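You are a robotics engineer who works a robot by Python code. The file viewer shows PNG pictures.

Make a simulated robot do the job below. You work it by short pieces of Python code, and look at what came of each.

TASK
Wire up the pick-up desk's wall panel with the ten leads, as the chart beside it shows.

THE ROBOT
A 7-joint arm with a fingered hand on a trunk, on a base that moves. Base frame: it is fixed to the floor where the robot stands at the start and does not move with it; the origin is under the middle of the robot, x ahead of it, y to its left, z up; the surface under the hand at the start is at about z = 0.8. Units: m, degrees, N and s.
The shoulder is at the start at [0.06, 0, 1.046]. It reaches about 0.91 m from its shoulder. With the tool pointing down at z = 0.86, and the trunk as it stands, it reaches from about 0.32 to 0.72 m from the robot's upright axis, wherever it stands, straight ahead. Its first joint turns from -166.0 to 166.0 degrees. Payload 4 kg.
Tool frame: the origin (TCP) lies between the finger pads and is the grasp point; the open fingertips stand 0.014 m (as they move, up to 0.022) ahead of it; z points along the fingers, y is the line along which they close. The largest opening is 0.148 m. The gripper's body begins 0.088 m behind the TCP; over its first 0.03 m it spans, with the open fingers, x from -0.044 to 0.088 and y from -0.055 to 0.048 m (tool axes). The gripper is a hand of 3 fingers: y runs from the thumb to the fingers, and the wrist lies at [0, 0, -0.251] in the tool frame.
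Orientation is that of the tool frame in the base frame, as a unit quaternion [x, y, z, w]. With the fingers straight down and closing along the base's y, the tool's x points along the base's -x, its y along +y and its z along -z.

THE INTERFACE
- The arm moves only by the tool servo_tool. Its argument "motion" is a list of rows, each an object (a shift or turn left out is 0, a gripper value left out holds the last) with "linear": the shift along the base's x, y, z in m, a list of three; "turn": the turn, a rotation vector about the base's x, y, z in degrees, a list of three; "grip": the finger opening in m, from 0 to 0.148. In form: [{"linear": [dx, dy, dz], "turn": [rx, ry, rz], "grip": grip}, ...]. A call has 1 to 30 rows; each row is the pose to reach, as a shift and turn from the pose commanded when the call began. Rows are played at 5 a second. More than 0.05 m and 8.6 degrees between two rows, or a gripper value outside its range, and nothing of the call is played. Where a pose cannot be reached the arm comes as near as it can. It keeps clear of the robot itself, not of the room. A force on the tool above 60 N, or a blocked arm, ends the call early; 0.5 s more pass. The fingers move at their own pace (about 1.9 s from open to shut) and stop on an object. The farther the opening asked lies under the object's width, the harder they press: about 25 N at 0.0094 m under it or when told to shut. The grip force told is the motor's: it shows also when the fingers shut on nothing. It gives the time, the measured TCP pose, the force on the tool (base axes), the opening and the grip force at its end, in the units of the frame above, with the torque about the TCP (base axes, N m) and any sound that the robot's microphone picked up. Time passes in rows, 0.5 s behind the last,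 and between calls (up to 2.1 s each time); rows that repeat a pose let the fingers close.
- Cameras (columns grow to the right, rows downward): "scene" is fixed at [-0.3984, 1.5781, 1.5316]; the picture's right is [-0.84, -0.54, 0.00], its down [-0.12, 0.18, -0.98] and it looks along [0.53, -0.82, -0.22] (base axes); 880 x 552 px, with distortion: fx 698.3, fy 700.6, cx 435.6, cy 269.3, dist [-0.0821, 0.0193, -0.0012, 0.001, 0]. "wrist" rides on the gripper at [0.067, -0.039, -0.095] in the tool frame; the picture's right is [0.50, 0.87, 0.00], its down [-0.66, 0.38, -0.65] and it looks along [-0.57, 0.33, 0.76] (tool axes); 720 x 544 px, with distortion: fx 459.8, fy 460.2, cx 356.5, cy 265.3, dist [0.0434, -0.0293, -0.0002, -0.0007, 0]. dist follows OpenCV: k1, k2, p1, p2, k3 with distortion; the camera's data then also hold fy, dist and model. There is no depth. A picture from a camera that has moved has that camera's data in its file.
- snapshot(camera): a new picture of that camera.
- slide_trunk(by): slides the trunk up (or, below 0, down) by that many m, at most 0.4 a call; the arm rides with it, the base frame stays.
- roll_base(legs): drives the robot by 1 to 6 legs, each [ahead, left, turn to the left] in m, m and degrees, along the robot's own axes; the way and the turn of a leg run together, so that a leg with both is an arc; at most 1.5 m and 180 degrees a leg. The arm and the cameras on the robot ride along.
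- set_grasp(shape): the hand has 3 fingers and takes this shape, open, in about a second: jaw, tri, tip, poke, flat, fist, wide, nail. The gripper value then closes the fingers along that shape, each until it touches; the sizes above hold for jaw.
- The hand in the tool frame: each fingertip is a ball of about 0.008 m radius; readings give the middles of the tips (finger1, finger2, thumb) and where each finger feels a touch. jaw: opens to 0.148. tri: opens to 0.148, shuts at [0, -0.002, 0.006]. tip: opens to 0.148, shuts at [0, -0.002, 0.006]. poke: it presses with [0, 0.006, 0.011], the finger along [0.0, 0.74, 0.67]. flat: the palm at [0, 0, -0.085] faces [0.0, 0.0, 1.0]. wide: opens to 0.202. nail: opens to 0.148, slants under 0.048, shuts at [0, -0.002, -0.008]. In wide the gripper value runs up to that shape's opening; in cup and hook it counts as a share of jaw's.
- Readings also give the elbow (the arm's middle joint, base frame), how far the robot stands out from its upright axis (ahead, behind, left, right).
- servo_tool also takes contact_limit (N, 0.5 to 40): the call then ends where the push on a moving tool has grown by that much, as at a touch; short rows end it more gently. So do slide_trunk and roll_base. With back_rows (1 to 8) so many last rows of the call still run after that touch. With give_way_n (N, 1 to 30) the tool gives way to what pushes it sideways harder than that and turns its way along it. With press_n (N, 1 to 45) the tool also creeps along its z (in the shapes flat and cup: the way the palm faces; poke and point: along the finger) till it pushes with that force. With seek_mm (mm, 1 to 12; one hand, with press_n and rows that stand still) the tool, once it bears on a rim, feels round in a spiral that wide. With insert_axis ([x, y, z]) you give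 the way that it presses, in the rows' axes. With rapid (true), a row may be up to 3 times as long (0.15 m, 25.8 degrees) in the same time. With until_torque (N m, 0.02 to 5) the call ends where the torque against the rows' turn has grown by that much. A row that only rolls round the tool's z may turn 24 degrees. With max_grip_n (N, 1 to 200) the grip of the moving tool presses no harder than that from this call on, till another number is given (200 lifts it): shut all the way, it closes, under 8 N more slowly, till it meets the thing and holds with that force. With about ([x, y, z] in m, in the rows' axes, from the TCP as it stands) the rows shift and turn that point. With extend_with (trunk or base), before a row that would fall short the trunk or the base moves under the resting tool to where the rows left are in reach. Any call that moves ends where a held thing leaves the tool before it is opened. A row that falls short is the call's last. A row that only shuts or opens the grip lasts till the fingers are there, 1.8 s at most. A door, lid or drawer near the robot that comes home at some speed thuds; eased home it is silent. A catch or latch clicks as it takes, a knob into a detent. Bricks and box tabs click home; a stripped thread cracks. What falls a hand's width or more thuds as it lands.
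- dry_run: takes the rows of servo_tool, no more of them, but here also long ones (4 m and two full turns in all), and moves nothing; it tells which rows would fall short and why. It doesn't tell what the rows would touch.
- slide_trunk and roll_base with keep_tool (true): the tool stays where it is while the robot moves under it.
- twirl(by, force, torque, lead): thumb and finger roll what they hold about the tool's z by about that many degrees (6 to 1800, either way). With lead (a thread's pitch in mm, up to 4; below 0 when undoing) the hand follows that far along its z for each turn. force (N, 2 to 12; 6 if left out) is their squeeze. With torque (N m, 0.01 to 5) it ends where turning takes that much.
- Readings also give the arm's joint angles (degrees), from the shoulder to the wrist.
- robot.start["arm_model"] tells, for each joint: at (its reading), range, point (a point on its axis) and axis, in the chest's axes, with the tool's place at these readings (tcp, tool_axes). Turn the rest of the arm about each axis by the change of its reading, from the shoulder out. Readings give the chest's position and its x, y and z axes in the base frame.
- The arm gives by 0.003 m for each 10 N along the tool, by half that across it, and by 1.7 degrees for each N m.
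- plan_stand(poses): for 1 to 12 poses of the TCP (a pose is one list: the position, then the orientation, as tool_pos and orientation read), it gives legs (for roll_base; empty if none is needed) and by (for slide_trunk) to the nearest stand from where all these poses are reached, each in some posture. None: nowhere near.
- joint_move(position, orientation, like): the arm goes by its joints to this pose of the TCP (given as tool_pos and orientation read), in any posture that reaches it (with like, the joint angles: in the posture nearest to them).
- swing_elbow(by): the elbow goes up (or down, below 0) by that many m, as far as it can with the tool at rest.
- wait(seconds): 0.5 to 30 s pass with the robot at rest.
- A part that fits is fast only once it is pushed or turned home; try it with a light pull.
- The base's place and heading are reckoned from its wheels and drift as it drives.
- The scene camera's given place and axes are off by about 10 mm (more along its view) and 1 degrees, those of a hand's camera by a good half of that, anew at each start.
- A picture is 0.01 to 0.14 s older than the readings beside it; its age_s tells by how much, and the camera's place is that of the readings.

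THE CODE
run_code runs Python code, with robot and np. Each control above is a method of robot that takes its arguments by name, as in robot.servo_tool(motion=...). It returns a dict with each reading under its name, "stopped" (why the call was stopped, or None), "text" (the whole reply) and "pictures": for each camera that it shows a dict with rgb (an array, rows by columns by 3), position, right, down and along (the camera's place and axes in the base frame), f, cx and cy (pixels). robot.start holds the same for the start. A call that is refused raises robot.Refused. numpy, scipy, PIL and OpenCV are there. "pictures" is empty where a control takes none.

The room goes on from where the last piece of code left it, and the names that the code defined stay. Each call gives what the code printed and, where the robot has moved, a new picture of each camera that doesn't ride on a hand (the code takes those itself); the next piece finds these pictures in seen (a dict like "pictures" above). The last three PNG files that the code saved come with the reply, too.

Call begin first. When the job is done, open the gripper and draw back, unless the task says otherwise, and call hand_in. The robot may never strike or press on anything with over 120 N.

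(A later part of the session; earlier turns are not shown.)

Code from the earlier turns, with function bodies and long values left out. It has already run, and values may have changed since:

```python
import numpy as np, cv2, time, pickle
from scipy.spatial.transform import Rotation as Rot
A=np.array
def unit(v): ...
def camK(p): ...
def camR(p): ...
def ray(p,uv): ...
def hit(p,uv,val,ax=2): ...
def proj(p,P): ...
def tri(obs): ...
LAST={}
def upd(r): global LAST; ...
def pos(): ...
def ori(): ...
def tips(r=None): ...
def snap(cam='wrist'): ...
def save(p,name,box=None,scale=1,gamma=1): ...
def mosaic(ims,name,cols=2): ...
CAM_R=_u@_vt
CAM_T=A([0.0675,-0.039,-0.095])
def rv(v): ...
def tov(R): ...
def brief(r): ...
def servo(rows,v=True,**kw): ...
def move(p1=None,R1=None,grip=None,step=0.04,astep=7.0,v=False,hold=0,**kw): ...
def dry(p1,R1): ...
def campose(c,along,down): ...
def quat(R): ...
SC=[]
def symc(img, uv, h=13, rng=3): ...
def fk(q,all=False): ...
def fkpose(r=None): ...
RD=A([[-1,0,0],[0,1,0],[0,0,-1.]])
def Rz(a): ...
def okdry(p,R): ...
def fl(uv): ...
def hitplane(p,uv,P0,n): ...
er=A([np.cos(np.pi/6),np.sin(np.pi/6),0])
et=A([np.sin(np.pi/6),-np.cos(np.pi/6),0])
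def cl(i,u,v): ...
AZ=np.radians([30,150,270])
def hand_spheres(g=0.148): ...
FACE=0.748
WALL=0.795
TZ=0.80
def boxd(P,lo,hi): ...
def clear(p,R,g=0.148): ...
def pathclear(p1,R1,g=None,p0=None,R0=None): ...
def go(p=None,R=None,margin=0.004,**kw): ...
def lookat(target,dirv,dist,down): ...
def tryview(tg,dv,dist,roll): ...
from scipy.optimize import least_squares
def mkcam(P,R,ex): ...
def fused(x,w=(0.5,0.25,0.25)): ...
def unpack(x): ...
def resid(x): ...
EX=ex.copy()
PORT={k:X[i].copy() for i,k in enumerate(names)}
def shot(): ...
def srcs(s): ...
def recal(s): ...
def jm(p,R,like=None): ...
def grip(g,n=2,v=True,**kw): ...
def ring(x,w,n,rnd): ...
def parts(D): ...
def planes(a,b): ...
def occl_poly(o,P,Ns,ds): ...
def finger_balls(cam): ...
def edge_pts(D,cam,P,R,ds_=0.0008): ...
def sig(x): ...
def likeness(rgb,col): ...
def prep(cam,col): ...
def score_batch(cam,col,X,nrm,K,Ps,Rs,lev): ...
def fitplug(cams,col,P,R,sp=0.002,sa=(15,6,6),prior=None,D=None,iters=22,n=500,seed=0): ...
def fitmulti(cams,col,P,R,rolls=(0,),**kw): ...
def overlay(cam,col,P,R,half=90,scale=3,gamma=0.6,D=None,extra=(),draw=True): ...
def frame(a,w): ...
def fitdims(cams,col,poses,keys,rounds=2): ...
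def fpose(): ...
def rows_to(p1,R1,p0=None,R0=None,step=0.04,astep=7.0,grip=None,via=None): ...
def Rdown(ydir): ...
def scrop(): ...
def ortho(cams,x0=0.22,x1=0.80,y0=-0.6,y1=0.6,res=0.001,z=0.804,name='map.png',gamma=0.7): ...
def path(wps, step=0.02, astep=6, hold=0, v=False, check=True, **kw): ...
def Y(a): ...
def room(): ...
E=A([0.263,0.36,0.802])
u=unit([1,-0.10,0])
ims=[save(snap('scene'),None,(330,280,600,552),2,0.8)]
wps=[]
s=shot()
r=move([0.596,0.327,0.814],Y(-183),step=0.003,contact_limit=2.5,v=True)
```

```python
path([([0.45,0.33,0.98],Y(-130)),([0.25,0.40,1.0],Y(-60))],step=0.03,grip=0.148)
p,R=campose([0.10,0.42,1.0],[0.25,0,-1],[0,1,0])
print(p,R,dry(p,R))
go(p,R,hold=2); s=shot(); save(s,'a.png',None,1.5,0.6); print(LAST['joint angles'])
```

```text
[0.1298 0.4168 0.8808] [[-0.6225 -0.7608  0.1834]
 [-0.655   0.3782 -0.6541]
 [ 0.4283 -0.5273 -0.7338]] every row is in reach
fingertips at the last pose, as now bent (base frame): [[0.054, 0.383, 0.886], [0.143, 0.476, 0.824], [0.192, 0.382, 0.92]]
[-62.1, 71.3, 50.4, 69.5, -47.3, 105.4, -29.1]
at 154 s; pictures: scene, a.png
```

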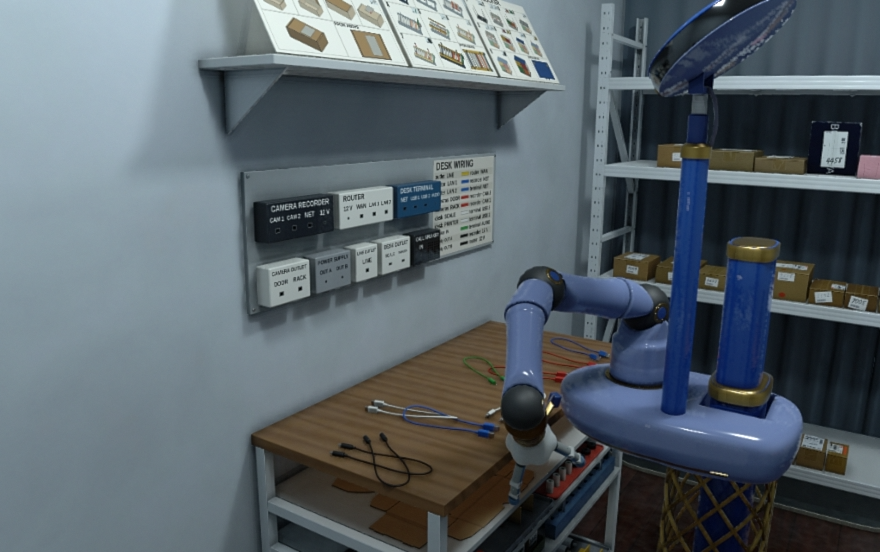

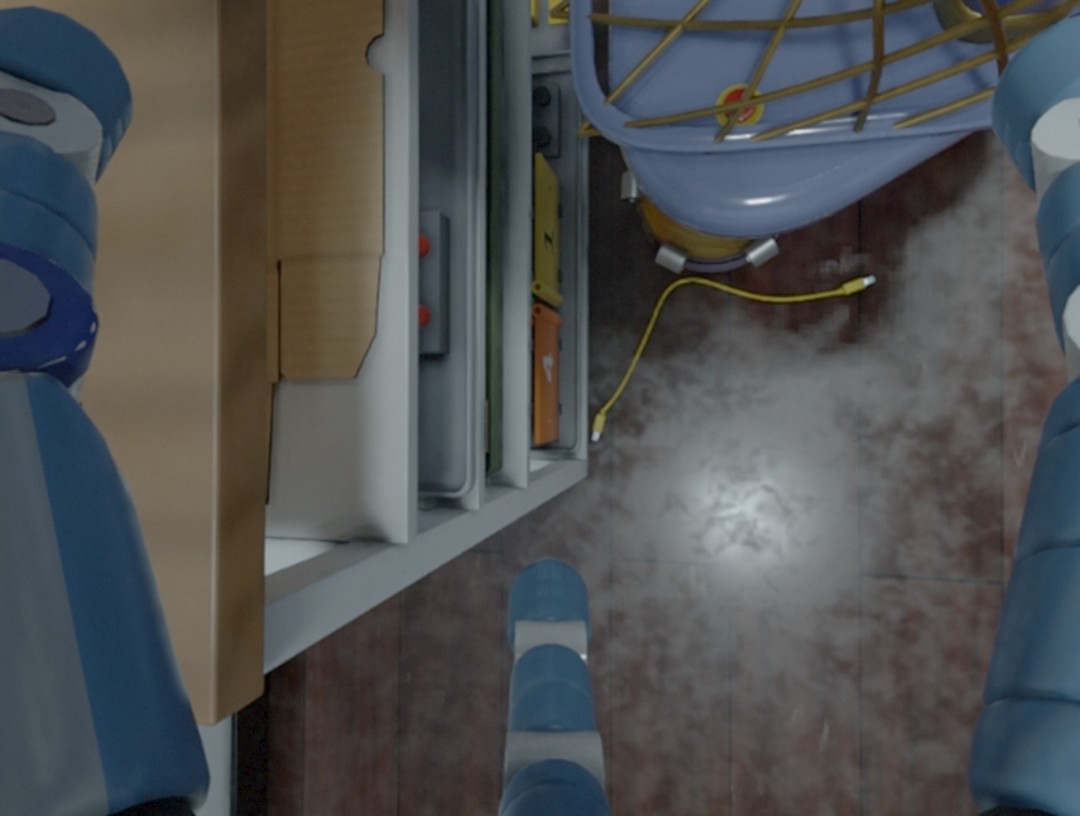

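```python
for uv in [(853,287),(872,280),(600,423),(595,440),(690,280),(710,268),(587,470)]: print(uv,hit(s,A(uv)/1.5,0.006))
c=hit(s,A((853,287))/1.5,0.006)
for yaw in [0,90,180,-90]:
    print(yaw,robot.plan_stand(poses=[list(map(float,[c[0],c[1],0.015]))+quat(Y(yaw)),list(map(float,[c[0],c[1],0.15]))+quat(Y(yaw))])['text'])
print(LAST['text'])
```

```text
(853, 287) [-0.0826  0.2758  0.006 ]
(872, 280) [-0.1054  0.2676  0.006 ]
(600, 423) [0.254 0.458 0.006]
(595, 440) [0.2613 0.4828 0.006 ]
(690, 280) [0.1269 0.2567 0.006 ]
(710, 268) [0.0998 0.2412 0.006 ]
(587, 470) [0.2732 0.5265 0.006 ]
0 legs: [[-0.15, -0.075, 0.0]]
by: -0.5
90 legs: [[-0.15, -0.075, 0.0]]
by: -0.5
180 legs: [[0.0, -0.075, 0.0]]
by: -0.5
-90 legs: [[-0.075, -0.075, 0.0]]
by: -0.5
time: 153.5
tool_pos: [0.1291, 0.4169, 0.8792]
orientation: [-0.426, 0.827, -0.358, -0.076]
contact_force: [-0.2, -0.1, -0.8]
mean force: [-0.03, 0.24, 0.1]
torque: [0.0, 0.0, 0.0]
finger_gap: 0.1481
gripper_force: 0.1
shape: jaw
fingertips: [[0.0717, 0.0406, 0.006], [-0.0712, 0.0407, 0.0057], [0.0003, -0.0813, 0.0057]]
joint angles: [-62.1, 71.3, 50.4, 69.5, -47.3, 105.4, -29.1]
elbow: [0.1887, 0.3041, 1.1944]
joints allow a turn about the tool's z of: [240.0, -150.0]
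trunk travel left (down, up): [-0.542, 0.048]
robot x, y, heading: [-0.0009, -0.0023, -0.1]
stands out: [0.268, 0.285, 0.645, 0.261]
chest position: [0.0001, 0.0005, 1.1052]
chest axes: [[1.0, -0.0001, -0.0001], [0.0001, 1.0, -0.0002], [0.0001, 0.0002, 1.0]]
at 154 s; pictures: scene
```

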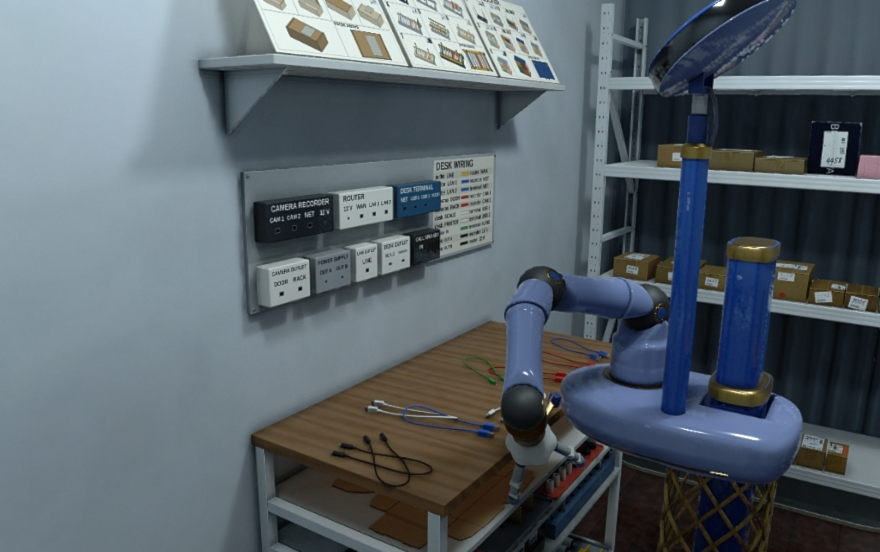

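```python
def srcs(s):
    P,R=fk(s['q']); h=s['cax'].T if 'cax' in s else np.eye(3); u,_,vt=np.linalg.svd(h); h=u@vt
    P=h@P+s['chest']; R=h@R
    Rc=camR(s)@CAM_R.T
    return [(P,R),(s['tp'],s['tR']),(s['position']-Rc@CAM_T,Rc)]
def fpose():
    h=A(LAST['chest axes']).T; u,_,vt=np.linalg.svd(h); h=u@vt
    P0,R0=fk(LAST['joint angles']); P=h@P0+A(LAST['chest position']); R=h@R0
    return 0.6*P+0.4*pos(), rv(0.4*tov(ori()@R.T))@R
path([([0.10,0.46,0.88],Y(0))])
r=upd(robot.roll_base(legs=[[-0.16,-0.19,0]])); print(r['text'])
print(fpose()[0])
```

```text
time: 158.6
tool_pos: [-0.0602, 0.2738, 0.881]
orientation: [-0.001, 1.0, 0.002, -0.001]
contact_force: [-0.6, -0.2, 0.5]
torque: [0.04, -0.04, 0.0]
finger_gap: 0.1481
gripper_force: 0.0
shape: jaw
fingertips: [[0.0717, 0.0406, 0.006], [-0.0712, 0.0407, 0.0057], [0.0003, -0.0813, 0.0057]]
joint angles: [-48.3, 47.7, 50.2, 104.6, -46.9, 50.9, 30.8]
elbow: [0.0554, 0.0302, 1.3188]
trunk travel left (down, up): [-0.542, 0.048]
robot x, y, heading: [-0.162, -0.1852, -0.5]
stands out: [0.292, 0.33, 0.515, 0.297]
chest position: [-0.1611, -0.1862, 1.1062]
chest axes: [[1.0, -0.0029, 0.0002], [0.0029, 1.0, 0.0], [-0.0002, 0.0, 1.0]]
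[-0.0602  0.2736  0.8812]
at 159 s; pictures: scene
```

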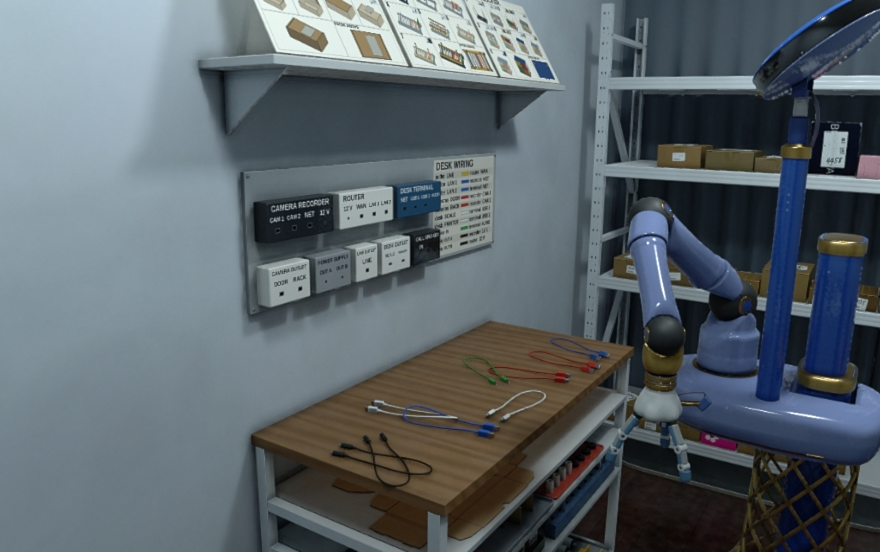

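```python
for by in (-0.3,-0.23):
    r=upd(robot.slide_trunk(by=by)); print(brief(r))
tgt=A([-0.083,0.276,0.006]); FV=[]
for a,dist in [(0,0.26),(0,0.17),(-70,0.17)]:
    R=Y(a); p=tgt-R@(CAM_T+CAM_R[:,2]*dist)
    go(p,R,hold=2); FV.append(shot()); print(LAST['joint angles'])
mosaic([save(s,None,None,0.9,0.6) for s in FV],'m.png',3)
```

```text
t=163 pos=[-0.0605, 0.2729, 0.5816] F=[-0.1, 0.7, 0.0] gap=0.1481 gf=0.1
t=166 pos=[-0.0595, 0.2731, 0.3518] F=[-0.5, -0.8, -0.3] gap=0.1481 gf=0.0
[-77.8, 73.0, 24.9, 101.0, -73.5, 24.7, 67.2]
[-71.8, 84.6, 24.8, 86.9, -70.9, 26.4, 53.0]
[-77.1, 87.1, 20.4, 75.2, -50.8, 27.3, 105.9]
at 172 s; pictures: scene, m.png
```

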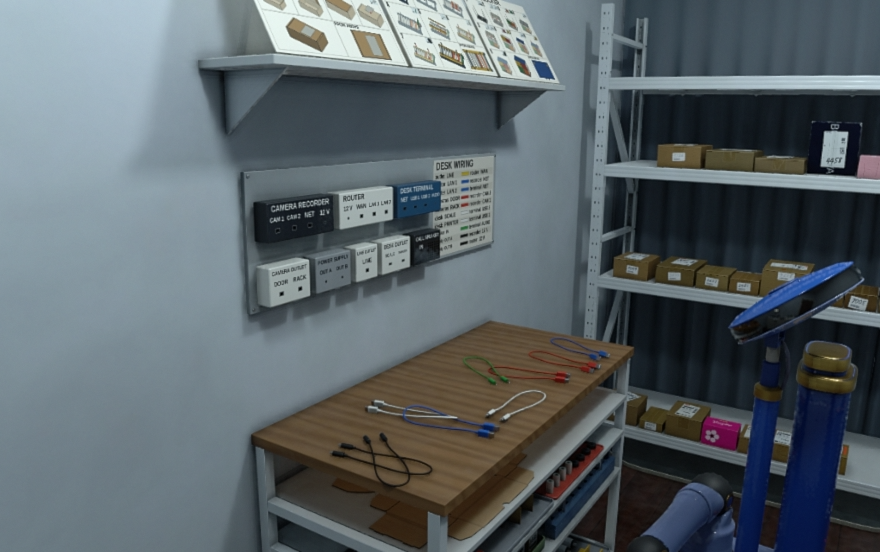

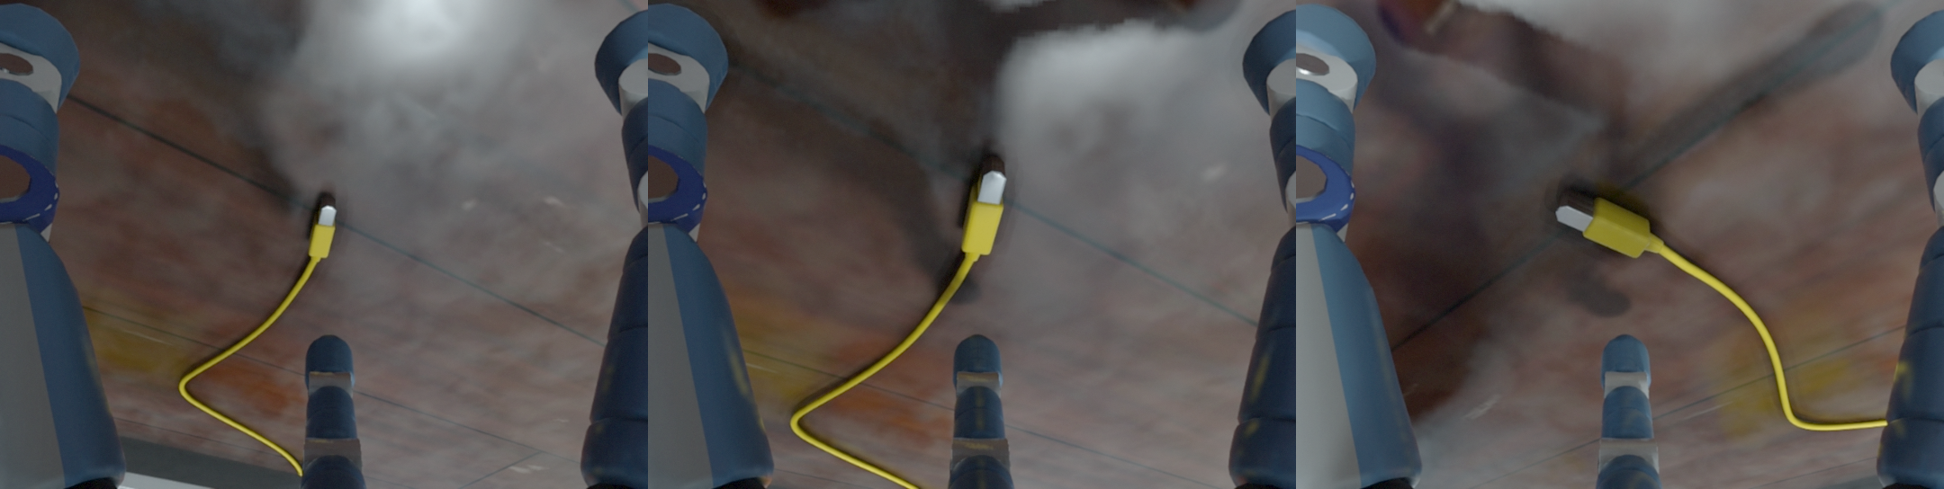

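```python
def px(u,v,k,sc=0.9,w=648): return ((u-k*w)/sc,v/sc)
Pf,_=tri([(FV[1],px(989,200,1)),(FV[2],px(1592,212,2))]); Pb,_=tri([(FV[1],px(975,252,1)),(FV[2],px(1650,241,2))]); print(Pf,Pb)
P,R,sc_,n=fitmulti(FV,'yellow',Pf-[0,0,0.002],frame((Pf-Pb)*[1,1,0],[0,0,1]),rolls=(0,20,-20)); print(P,R,sc_)
ims=[overlay(c,'yellow',P,R,half=80) for c in FV[1:]]
def sidepose(P,R,z,tipx=1):
    a=unit([R[0,0],R[1,0],0])*tipx; c=P-0.012*R[:,0]
    Rg=Rdown([a[1],-a[0]]); pg=c-Rg@A([0,-0.0045,0]); pg[2]=z+0.016
    return pg,Rg
pg,Rg=sidepose(P,R,0.0)
go(pg+[0,0,0.04],Rg,grip=0.036); grip(0.036,v=False)
go(pg+[0,0,0.01],Rg,hold=1,step=0.01); move(pg-[0,0,0.003],Rg,step=0.003,contact_limit=2.5,v=True)
s=shot(); ims.append(overlay(s,'yellow',P,R,half=120,scale=2)); mosaic(ims,'m.png',3)
```

```text
[-0.0961  0.271   0.0071] [-0.0701  0.2799  0.0081]
[-0.0963  0.2698  0.0078] [[-0.9438 -0.0077 -0.3305]
 [-0.3305  0.0173  0.9436]
 [-0.0015  0.9998 -0.0189]] 432.13190960615026
t=178 pos=[-0.0881, 0.2775, 0.0156] F=[0.1, 0.3, 1.3] gap=0.0360 gf=0.0 STOPPED: stopped in row 5: the force on the tool changed by as much as was asked; the commanded pose now lies on the row's line, as far along as the tool got | touch: [-, -, [0.0017, -0.028, 0.0155]] | stopped in row 5: the force on the tool changed by as much as was asked; the commanded pose now lies on the row's line, as far along as the tool got
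at 178 s; pictures: scene, m.png
```

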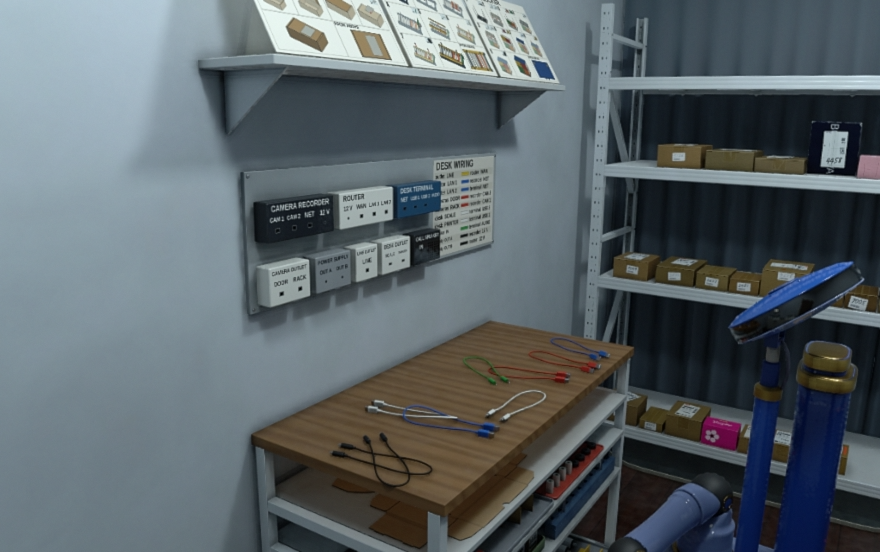

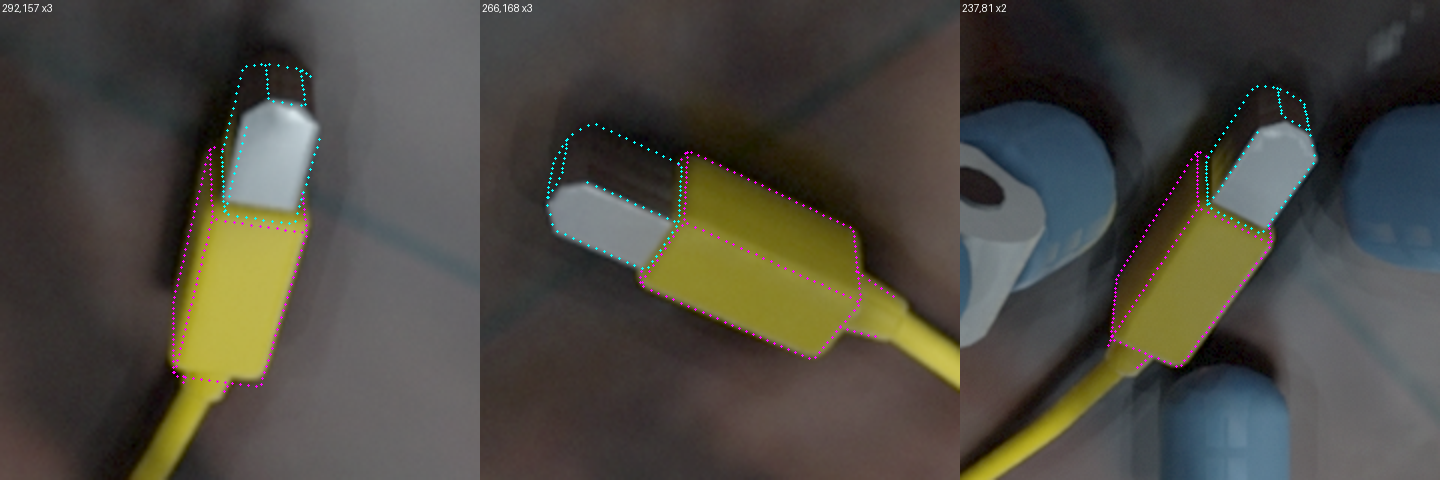

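```python
servo([{'linear':[0,0,0.0007]}],v=False)
r=grip(0,n=3,max_grip_n=12); print(tips())
move(pos()+[0,0,0.04],Rg,step=0.008,hold=1,v=True); s=shot(); save(s,'a.png',None,1,0.7)
if LAST['finger_gap']>0.01 and LAST['gripper_force']>8:
    path([([0.0,0.30,0.35],Rg)],step=0.025,v=True)
    for by in (0.3,0.23):
        r=upd(robot.slide_trunk(by=by)); print(brief(r))
    path([([0.0,0.28,1.25],Rg)],step=0.025,v=True,hold=2)
```

```text
t=181 pos=[-0.0879, 0.2782, 0.0142] F=[-0.05, 0.07, 0.06] gap=0.0148 gf=11.6 | touch: [[0.0081, 0.0037, 0.0049], [-0.0065, 0.0022, 0.0066], [-0.0017, -0.0096, 0.0063]]
[[ 0.0106  0.0093  0.0053]
 [-0.0064  0.0065  0.0027]
 [ 0.0004 -0.0149  0.005 ]]
t=182 pos=[-0.0868, 0.2769, 0.0537] F=[0.0, -0.1, 0.1] gap=0.0141 gf=8.6 | touch: [[0.0088, 0.0035, 0.0048], [-0.0077, 0.0004, 0.0055], [-0.0015, -0.0107, 0.006]]
t=185 pos=[-0.0022, 0.2994, 0.3482] F=[-0.3, 0.6, 0.0] gap=0.0154 gf=11.7 | touch: [[0.0073, 0.0014, 0.0045], [-0.0087, 0.0, 0.0064], [-0.0018, -0.0107, 0.0058]]
t=189 pos=[-0.002, 0.2999, 0.6469] F=[-0.1, -0.1, 0.0] gap=0.0150 gf=12.0 | touch: [[0.0091, 0.0022, 0.0048], [-0.009, -0.0004, 0.0058], [-0.001, -0.0106, 0.0054]]
t=193 pos=[-0.0018, 0.2999, 0.8774] F=[-0.2, 0.0, -0.5] gap=0.0150 gf=11.7 | touch: [[0.008, 0.0018, 0.0054], [-0.0088, -0.0002, 0.0054], [-0.0002, -0.0108, 0.0067]]
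t=196 pos=[0.0001, 0.2769, 1.2521] F=[-0.13, -0.75, 0.76] gap=0.0149 gf=11.8 | touch: [[0.0073, 0.0023, 0.0054], [-0.0093, -0.0001, 0.0062], [-0.0011, -0.0109, 0.0059]]
at 196 s; pictures: scene, a.png
```

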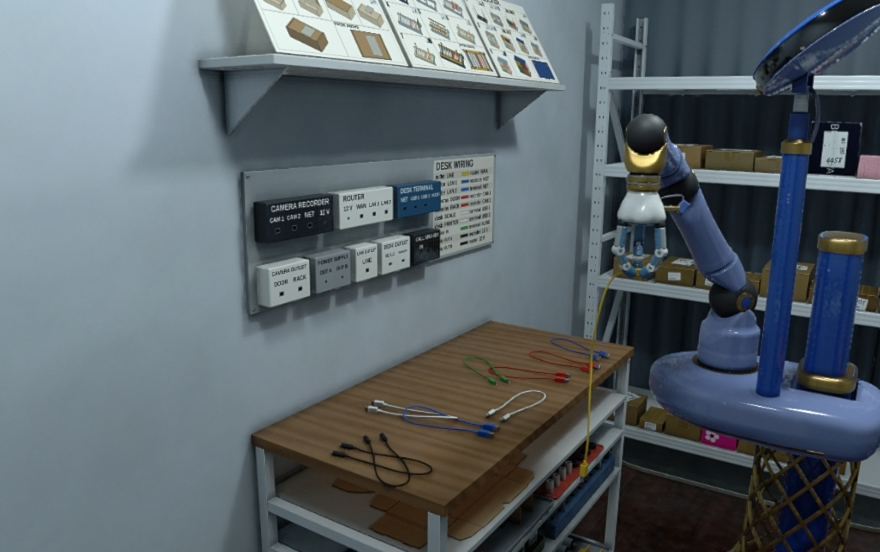

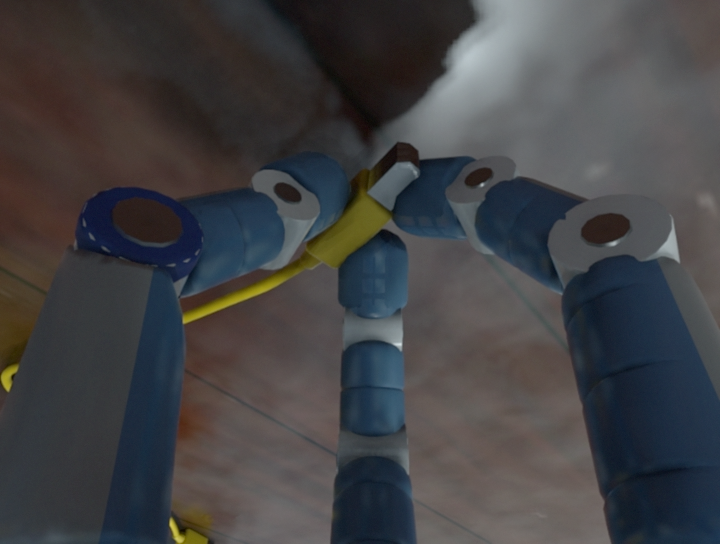

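```python
path([([0.05,0.20,1.29],Rg)],step=0.02)
r=upd(robot.roll_base(legs=[[0.15,0.215,0]])); print(brief(r),r['robot x, y, heading'],r['chest position'],r['chest axes'])
lib7=r'''
GR=np.eye(3); GT=np.zeros(3)   # odometry -> world
def _h(ax):
    u,_,vt=np.linalg.svd(A(ax).T); return u@vt
def fpose():
    h=_h(LAST['chest axes']); P0,R0=fk(LAST['joint angles']); P=h@P0+A(LAST['chest position']); R=h@R0
    P,R=0.6*P+0.4*A(LAST['tool_pos']), rv(0.4*tov(Rot.from_quat(LAST['orientation']).as_matrix()@R.T))@R
    return GR@P+GT,GR@R
def pos(): return fpose()[0]
def ori(): return fpose()[1]
def recal(p):
    P,R=fused(srcs(p)); P,R=GR@P+GT,GR@R; c=mkcam(P,R,EX); c.update(rgb=p['rgb'],P=P,R=R,raw=p,tips=p['tips']); return c
def shot():
    p=dict(snap()); p['tp']=A(LAST['tool_pos']); p['tR']=Rot.from_quat(LAST['orientation']).as_matrix(); p['tips']=tips(); p['q']=A(LAST['joint angles']); p['chest']=A(LAST['chest position']); p['cax']=A(LAST['chest axes']); p['t']=LAST['time']
    return recal(p)
def toodo(rows):
    out=[]
    for q in rows:
        q=dict(q)
        for k in ('linear','turn'):
            if k in q: q[k]=[float(x) for x in GR.T@A(q[k],float)]
        out.append(q)
    return out
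def servo(rows,v=True,**kw):
    r=upd(robot.servo_tool(motion=toodo(rows),**kw))
    if v or r.get('stopped'): print(brief(r))
    return r
def jm(p,R,like=None):
    kw={} if like is None else {'like':[float(x) for x in like]}
    r=upd(robot.joint_move(position=[float(x) for x in GR.T@(A(p)-GT)],orientation=quat(GR.T@R),**kw)); print(brief(r),r['joint angles']); return r
def brief(r):
    s='t=%.0f pos=%s F=%s gap=%.4f gf=%.1f'%(r['time'],pos().round(4),r.get('mean force',r['contact_force']),r['finger_gap'],r['gripper_force'])
    if r.get('stopped'): s+=' STOPPED: '+str(r['stopped']).split(';')[0]
    known=('time','tool_pos','orientation','contact_force','mean force','torque','finger_gap','gripper_force','shape','fingertips','joint angles','elbow','joints allow','trunk travel','robot x','stands out','chest ','stopped in','touch')
    ex=[l for l in r['text'].split('\n') if l.strip() and not l.startswith(known)]
    for l in r['text'].split('\n'):
        if l.startswith('touch'): s+=' '+l.replace('0.00','.00').replace('0.0','.0').replace(' ','')
    if ex: s+=' | '+' | '.join(ex)
    return s
def hidden(cam,Xw,pad=0.004):
    d=Xw-cam['position']; Ld=np.linalg.norm(d); d=d/Ld
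    for c,rad in finger_balls(cam):
        v=c-cam['position']; t=d@v
        if v@v-t*t<(rad+pad)**2 and t<Ld: return True
    return False
def portobs(cam,rng=7,keys=None,qmin=0.93):
    out={}; g=cv2.cvtColor(cam['rgb'],cv2.COLOR_RGB2GRAY).astype(float)
    for k,Xp in PORT.items():
        if (keys and k not in keys) or (not keys and k in USED): continue
        Q=camR(cam).T@(Xp-cam['position'])
        if Q[2]<0.05 or abs(Q[0]/Q[2])>0.9 or abs(Q[1]/Q[2])>0.7: continue
        uv=proj(cam,Xp)
        if not(25<uv[0]<695 and 25<uv[1]<519) or hidden(cam,Xp): continue
        c,q=symc(cam['rgb'],uv,h=int(0.0115*460/np.linalg.norm(Q)),rng=rng)
        if q>qmin and g[int(c[1]),int(c[0])]<70: out[k]=c
    return out
def register(cams,rng=7):
    global GR,GT
    M=[(c,k,uv) for c in cams for k,uv in portobs(c,rng).items()]; c0=A([0.748,0.1,1.2])
    def f(x): return np.r_[np.concatenate([proj(c,Rz(x[3]).T@(PORT[k]-c0-x[:3]/1000)+c0)-uv for c,k,uv in M]),x[2]*0.5,x[3]*0.5]
    s=least_squares(f,np.zeros(4),loss='soft_l1',f_scale=0.5); x=s.x
    print('register',len(M),x,'res',np.median(abs(s.fun)).round(2),abs(s.fun).max().round(1))
    GR,GT=Rz(x[3])@GR,Rz(x[3])@(GT-c0)+c0+x[:3]/1000
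USED=set()
'''
open('lib7.py','w').write(lib7); exec(lib7)
RG=[]
for tg,dv in [([0.748,0.12,1.2],[1,0.1,-0.45]),([0.748,-0.10,1.19],[1,0.3,-0.45])]:
    p,R=lookat(tg,dv,0.30,[0,0,1]); p=p+[0,0,0.04]
    path([(p,R)],hold=3,v=True); RG.append(shot())
mosaic([save(s,None,None,1,0.7) for s in RG],'m.png',2)
```

```text
t=200 pos=[0.2039, 0.4086, 1.2898] F=[0.1, -0.5, 0.3] gap=0.0145 gf=11.7 | touch: [[0.0095, 0.0031, 0.0052], [-0.0085, 0.0, 0.0056], [-0.0014, -0.0113, 0.0056]] [-0.0143, 0.0177, -0.4] [-0.0102, 0.0209, 1.1157] [[1.0, -0.0091, 0.0001], [0.0091, 1.0, 0.0], [-0.0001, 0.0, 1.0]]
t=206 pos=[0.5862 0.1026 1.3084] F=[0.29, -0.08, 0.07] gap=0.0144 gf=12.2 touch:[[.0093,.0009,.0053],[-.0092,.0003,.006],[-.0011,-.0106,.0062]]
t=210 pos=[ 0.5913 -0.1472  1.2977] F=[-0.06, 0.09, -0.17] gap=0.0144 gf=11.9 touch:[[.0091,.0002,.0049],[-.0093,.0004,.0059],[-.0009,-.0103,.0057]]
at 210 s; pictures: scene, m.png
```

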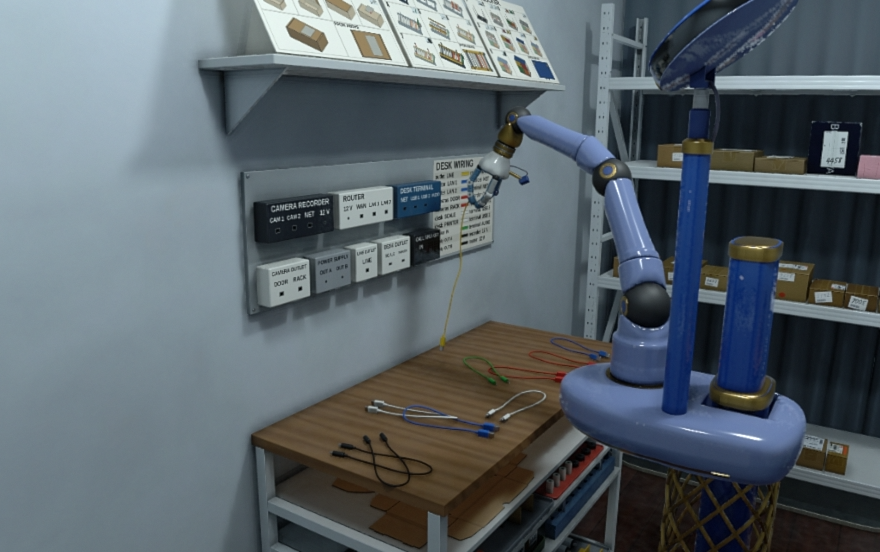

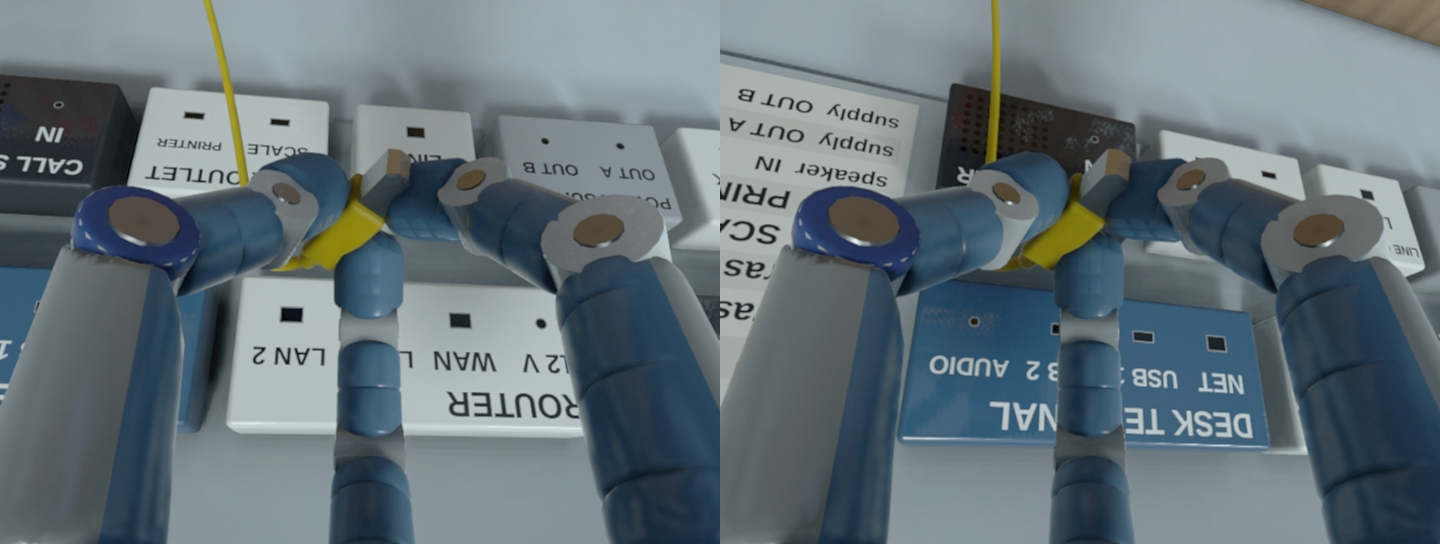

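```python
for c in RG: print({k:(uv-proj(c,PORT[k])).round(1) for k,uv in portobs(c,12).items()})
register(RG,12); RG=[recal(c['raw']) for c in RG]
for c in RG: print({k:(uv-proj(c,PORT[k])).round(1) for k,uv in portobs(c,3).items()})
def toolcam(s):
    c=mkcam(np.zeros(3),np.eye(3),EX); c.update(rgb=s['rgb'],P=np.zeros(3),R=np.eye(3),tips=s['tips']); return c
c=toolcam(RG[1])
def pr(Ps,Rs):
    C=Ps-0.012*Rs[:,:,0]; return ((C[:,1]+0.004)/0.001)**2+((C[:,2]-0.003)/0.003)**2
P,R,s_,n=fitmulti([c],'yellow',A([0.014,-0.004,0.0]),frame([1,0,-0.3],[0,0,1]),rolls=(0,15,-15),prior=pr,sa=(10,12,8)); print(P,R,s_,n)
overlay(c,'yellow',P,R,half=100,scale=4).save('a.png')
old=[]
for s in SC:
    g=(GR,GT); GR,GT=np.eye(3),np.zeros(3); old.append(recal(s)); GR,GT=g
save(old[0]['rgb'][::-1,::-1],'b.png',(270,290,530,470),4,0.5)
for uv in [(495,447),(290,447),(495,316),(497,232),(497,100)]: print(uv,hit(old[0],fl(uv),0.748,0))
print(tri([(old[3],fl((139,36))),(old[4],fl((298,38)))]))
```

```text
{'LAN2': array([-3.6, -1.3]), 'SCALE': array([-3.2, -2.3]), 'PRINTER': array([-3.8, -2.5]), 'IN': array([-5., -3.]), 'WAN': array([-2.8, -1.2]), 'LINE': array([-2.6, -1.9]), 'OUTA': array([-2.4, -1.2])}
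{'TNET': array([-1.8, -1.5]), 'USB1': array([-2.5, -1.5]), 'AUDIO': array([-4. , -1.6])}
register 10 [1.5353 2.34   0.2996 0.1559] res 0.14 0.4
{'LAN2': array([0.4, 0.1]), 'SCALE': array([ 0.1, -0.1]), 'PRINTER': array([ 0.1, -0.1]), 'IN': array([ 0. , -0.3]), 'WAN': array([0.3, 0. ]), 'LINE': array([ 0.1, -0.1]), 'OUTA': array([-0.2,  0.1])}
{'TNET': array([-0.2, -0.1]), 'USB1': array([-0.4,  0. ]), 'AUDIO': array([-0.3,  0.3])}
[ 0.0059 -0.0031  0.0074] [[ 0.9876  0.0872  0.1307]
 [ 0.1293  0.0224 -0.9914]
 [-0.0894  0.9959  0.0108]] 63.80650162400201 159
(495, 447) [ 0.748  -0.1927  1.1107]
(290, 447) [ 0.748  -0.0563  1.1099]
(495, 316) [ 0.748  -0.1927  1.1976]
(497, 232) [ 0.748  -0.1938  1.2538]
(497, 100) [ 0.748  -0.193   1.3416]
(array([0.7912, 0.515 , 1.4003]), [array([-0., -0.]), array([0., 0.])])
at 210 s; pictures: a.png, b.png
```

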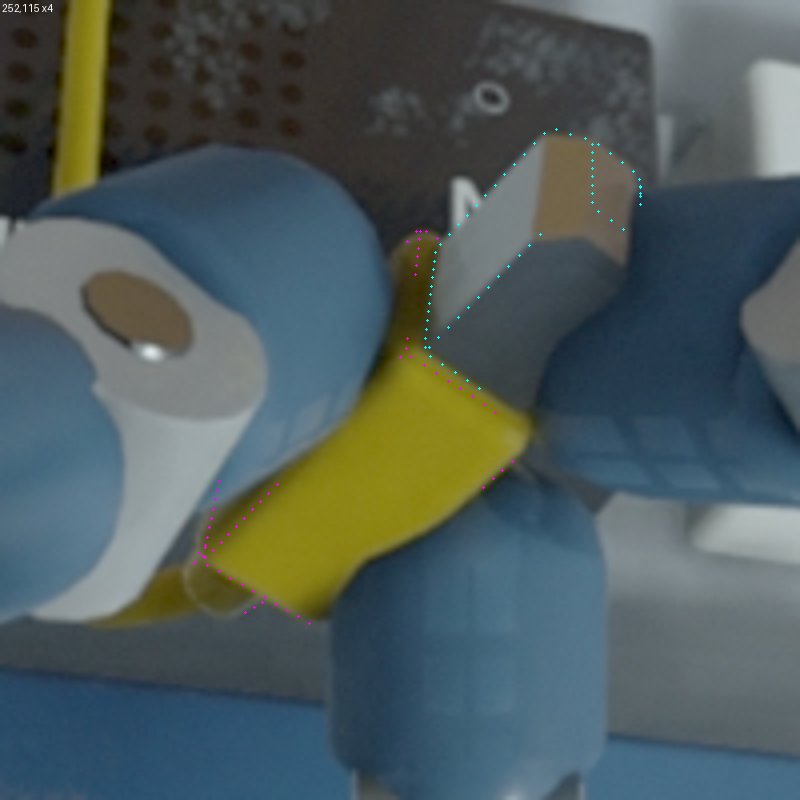

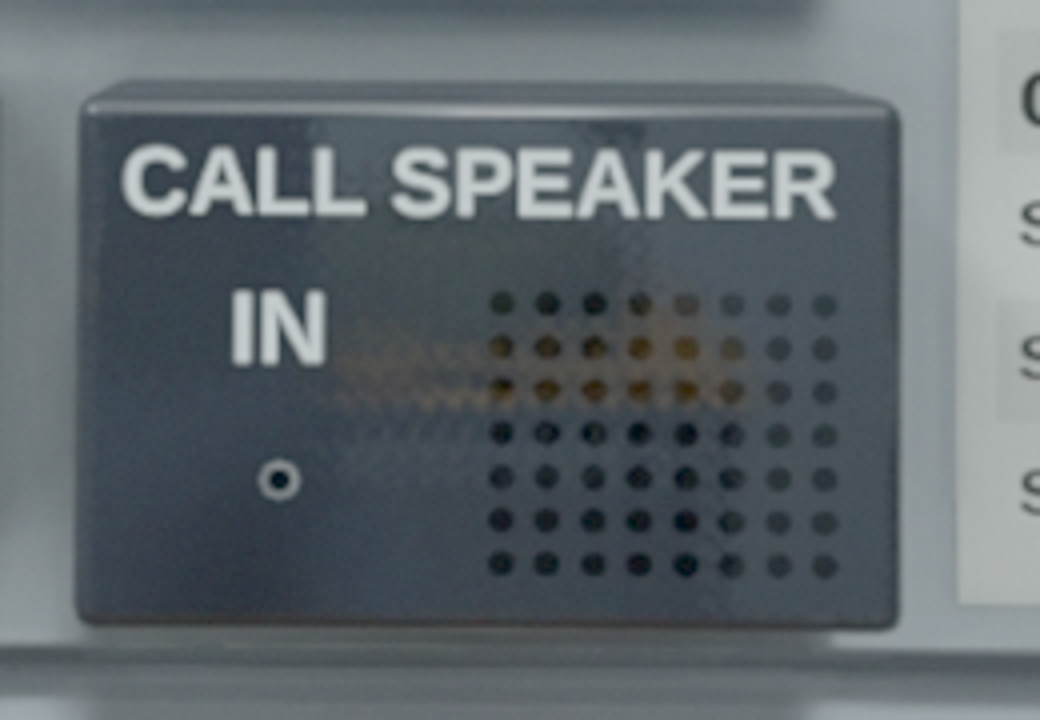

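```python
TCC=mkcam(np.zeros(3),np.eye(3),EX)
print(RG[1]['tips'])
for nm,uv,e,t in [('f1 dip',(469,180),er,et),('f1 pip',(600,230),er,et),('th dip',(285,192),A([0,-1,0.]),A([1.,0,0])),('th pip',(137,221),A([0,-1,0.]),A([1.,0,0]))]:
    P=hitplane(TCC,uv,t*0.0098,t); print(nm,'r %.4f z %.4f'%(P@e,P[2]))
for nm,uv in [('jaw30 dip',(501,165)),('jaw30 pip',(637,225)),('jaw15 dip',(1195-720,177)),('jaw15 pip',(1341-720,232)),('nail30 dip',(542,1251-1088))]:
    P=hitplane(TCC,uv,et*0.0098,et); print(nm,'r %.4f z %.4f'%(P@er,P[2]))
save(RG[1],'a.png',(360,120,720,330),4,0.6)
```

```text
[[ 0.0105  0.0062  0.0047]
 [-0.0105  0.0053  0.0042]
 [-0.0002 -0.0155  0.0059]]
f1 dip r 0.0293 z -0.0118
f1 pip r 0.0451 z -0.0403
th dip r 0.0270 z -0.0149
th pip r 0.0482 z -0.0405
jaw30 dip r 0.0363 z -0.0117
jaw30 pip r 0.0496 z -0.0421
jaw15 dip r 0.0307 z -0.0117
jaw15 pip r 0.0474 z -0.0423
nail30 dip r 0.0431 z -0.0172
at 210 s; pictures: a.png
```

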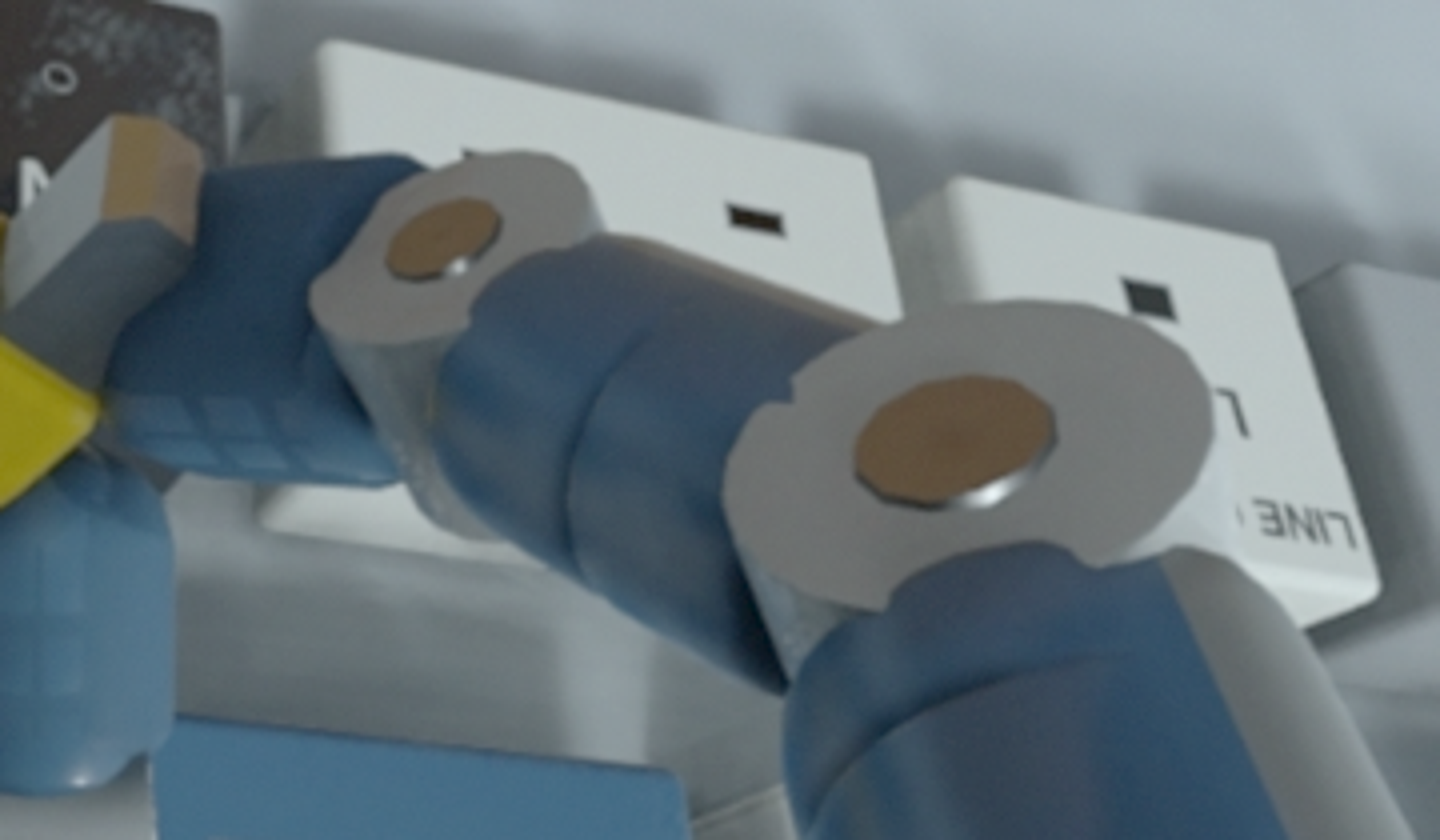

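```python
lib8=r'''
def fing(t):
    r=np.hypot(t[0],t[1]); e=A([t[0],t[1],0])/r
    if r<0.035: dip=e*(r+0.0152)+[0,0,-0.012]; pip=e*(0.042+0.35*r)+[0,0,-0.042]
    else: dip=e*(0.050+0.5*(r-0.035))+[0,0,-0.012]; pip=e*(0.054+0.1*(r-0.035))+[0,0,-0.042]
    return A(t),dip,pip,e*0.036+[0,0,-0.088]
def gaptips(g): return [A([np.cos(a),np.sin(a),0])*(g/2+0.008)+[0,0,0.006] for a in AZ]
def hand_spheres(g=0.148):
    S=[]
    for t in (gaptips(g) if np.isscalar(g) else g):
        t,dip,pip,b=fing(t)
        S+=[(t,0.009),((t+dip)/2,0.0095),(dip,0.010),((dip+pip)/2,0.009),(pip,0.0115),((pip+b)/2,0.0115),(b,0.014)]
    S+=[(A([0,0,-0.118]),0.045),(A([0,0,-0.19]),0.04),(A([0,0,-0.251]),0.05),(A([0.069,-0.044,-0.106]),0.022)]
    return S
def clear(p,R,g=0.148,skip=()):
    S=hand_spheres(g); C=A([c for c,_ in S])@R.T+p; rad=A([r for _,r in S]); best=(9,None,None)
    for k,(lo,hi) in room().items():
        if k in skip: continue
        d=np.maximum(A(lo)-C,C-A(hi)); d=np.linalg.norm(np.maximum(d,0),axis=1)+np.minimum(d.max(1),0)-rad
        i=int(d.argmin())
        if d[i]<best[0]: best=(round(float(d[i]),4),k,i)
    return best
def room(): return {'table':([0.263,-0.56,0.77],[0.8,0.57,TZ]),'wall':([0.791,-3,0],[2,3,3]),'up':([FACE,-0.194,1.254],[0.9,0.51,1.343]),'low':([FACE,-0.194,1.110],[0.9,0.51,1.198]),'shelf':([0.6,-0.75,1.60],[0.9,0.75,1.9]),'br1':([0.62,0.53,1.48],[0.9,0.62,1.62]),'br2':([0.62,-0.66,1.48],[0.9,-0.55,1.62])}
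def finger_balls(cam):
    B=[]
    if 'tips' not in cam: return B
    for t in cam['tips']:
        t,dip,pip,b=fing(t)
        for s in np.linspace(0,1,5): B.append((cam['P']+cam['R']@(t*(1-s)+dip*s),0.009+0.001*s))
        for s in np.linspace(0.2,1,5): B.append((cam['P']+cam['R']@(dip*(1-s)+pip*s),0.0095))
        for s in np.linspace(0.2,0.8,4): B.append((cam['P']+cam['R']@(pip*(1-s)+b*s),0.011))
    return B
def path(wps,step=0.02,astep=6,hold=0,v=False,check=0.003,**kw):
    p0,R0=fpose(); seq=[]; pp,RR=p0,R0
    for p,R in wps:
        p=A(p,float); d,w,n=rows_to(p,R,pp,RR,step=step,astep=astep)
        seq+=[(pp+d*k/n,rv(w*k/n)@RR) for k in range(1,n+1)]; pp,RR=p,R
    seq+=[seq[-1]]*hold; g=kw.pop('grip',None)
    if check is not None:
        gg=tips() if (g is None or g<LAST['finger_gap']) else g
        c=min((clear(p,R,gg) for p,R in seq),key=lambda x:x[0])
        if c[0]<check: raise RuntimeError('clearance %s'%(c,))
    i=0
    while i<len(seq):
        rows=[]
        for p,R in seq[i:i+30]:
            w=tov(R@R0.T)
            if np.linalg.norm(w)>165: break
            rows.append({'linear':list(map(float,p-p0)),'turn':list(map(float,w))})
            if g is not None: rows[-1]['grip']=float(g)
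        t=robot.dry_run(motion=toodo(rows))['text']
        if not t.startswith('every row'): print(t.split('\n')[0]); raise RuntimeError('dry fail at %d/%d'%(i,len(seq)))
        r=servo(rows,v=v and i+len(rows)>=len(seq),**kw)
        if r.get('stopped'):
            if 'contact_limit' in kw: return r
            raise RuntimeError('stopped')
        if 'heard' in r['text'] and not v: print(brief(r))
        i+=len(rows); p0,R0=seq[i-1]
    return r
def to(p=None,R=None,**kw): return path([(pos() if p is None else p,ori() if R is None else R)],**kw)
def settle(p,R,tol=0.0007,n=3,**kw):
    for i in range(n):
        P,Q=fpose(); d=A(p)-P; w=tov(R@Q.T)
        if np.linalg.norm(d)<tol and np.linalg.norm(w)<0.5: break
        m=int(max(1,np.ceil(np.linalg.norm(d)/0.01),np.ceil(np.linalg.norm(w)/4)))
        rows=[{'linear':list(d*k/m),'turn':list(w*k/m)} for k in range(1,m+1)]
        r=servo(rows+[rows[-1]],v=False,**kw)
        if r.get('stopped'): break
    return A(p)-pos()
def scene(box=(230,140,640,520),scale=2,gamma=0.8,name=None): return save(snap('scene'),name,box,scale,gamma)
'''
open('lib8.py','w').write(lib8); exec(lib8)
Rt=rv([0,-12,0])@Y(-10)
path([([0.66,-0.05,1.28],Rt)],hold=3)
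path([([0.665,-0.05,1.235],Rt),([0.62,-0.02,1.17],Rt),([0.53,0.04,1.02],Y(-20)),([0.47,0.09,0.86],Y(-20)),([0.46,0.095,0.83],Y(-20))],step=0.015,v=True)
scene((330,280,620,480),3,name='a.png')
```

```text
would fall short: row 4, 5, 6, 7, 8, 9 (row 4: the arm is stretched; short by 0.008 m and 1.0 degrees; no clear posture reaches the last pose from here; it does with the base 0.1 m ahead and 0.0 to the left; it does with the tool turned by [17.0, -25.0, 3.0] degrees about the base axes; with extend_with the robot looks for a place from which the rows are in reach)
Traceback (most recent call last):
  File "code37", line 74, in <module>
    path([([0.66,-0.05,1.28],Rt)],hold=3)
    ~~~~^^^^^^^^^^^^^^^^^^^^^^^^^^^^^^^^^
RuntimeError: dry fail at 0/9
at 212 s; pictures: scene
```

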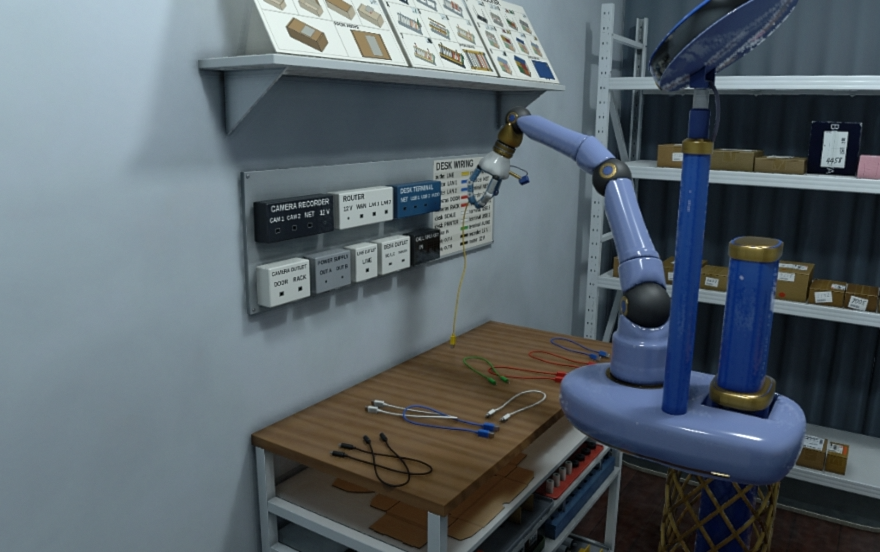

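```python
Rt=rv([0,-30,0])@Y(-10)
path([([0.65,-0.03,1.28],Rt)],hold=3)
path([([0.655,-0.03,1.23],Rt),([0.62,-0.01,1.17],Rt),([0.53,0.04,1.02],Y(-20)),([0.47,0.09,0.86],Y(-20)),([0.46,0.095,0.83],Y(-20))],step=0.015,v=True)
scene((330,280,620,480),3,name='a.png')
```

```text
t=224 pos=[0.4597 0.0976 0.83  ] F=[0.0, 0.4, 0.5] gap=0.0145 gf=11.9 touch:[[.0087,.0014,.0042],[-.0087,.0004,.0062],[-.0011,-.0122,.0063]]
at 224 s; pictures: scene, a.png
```

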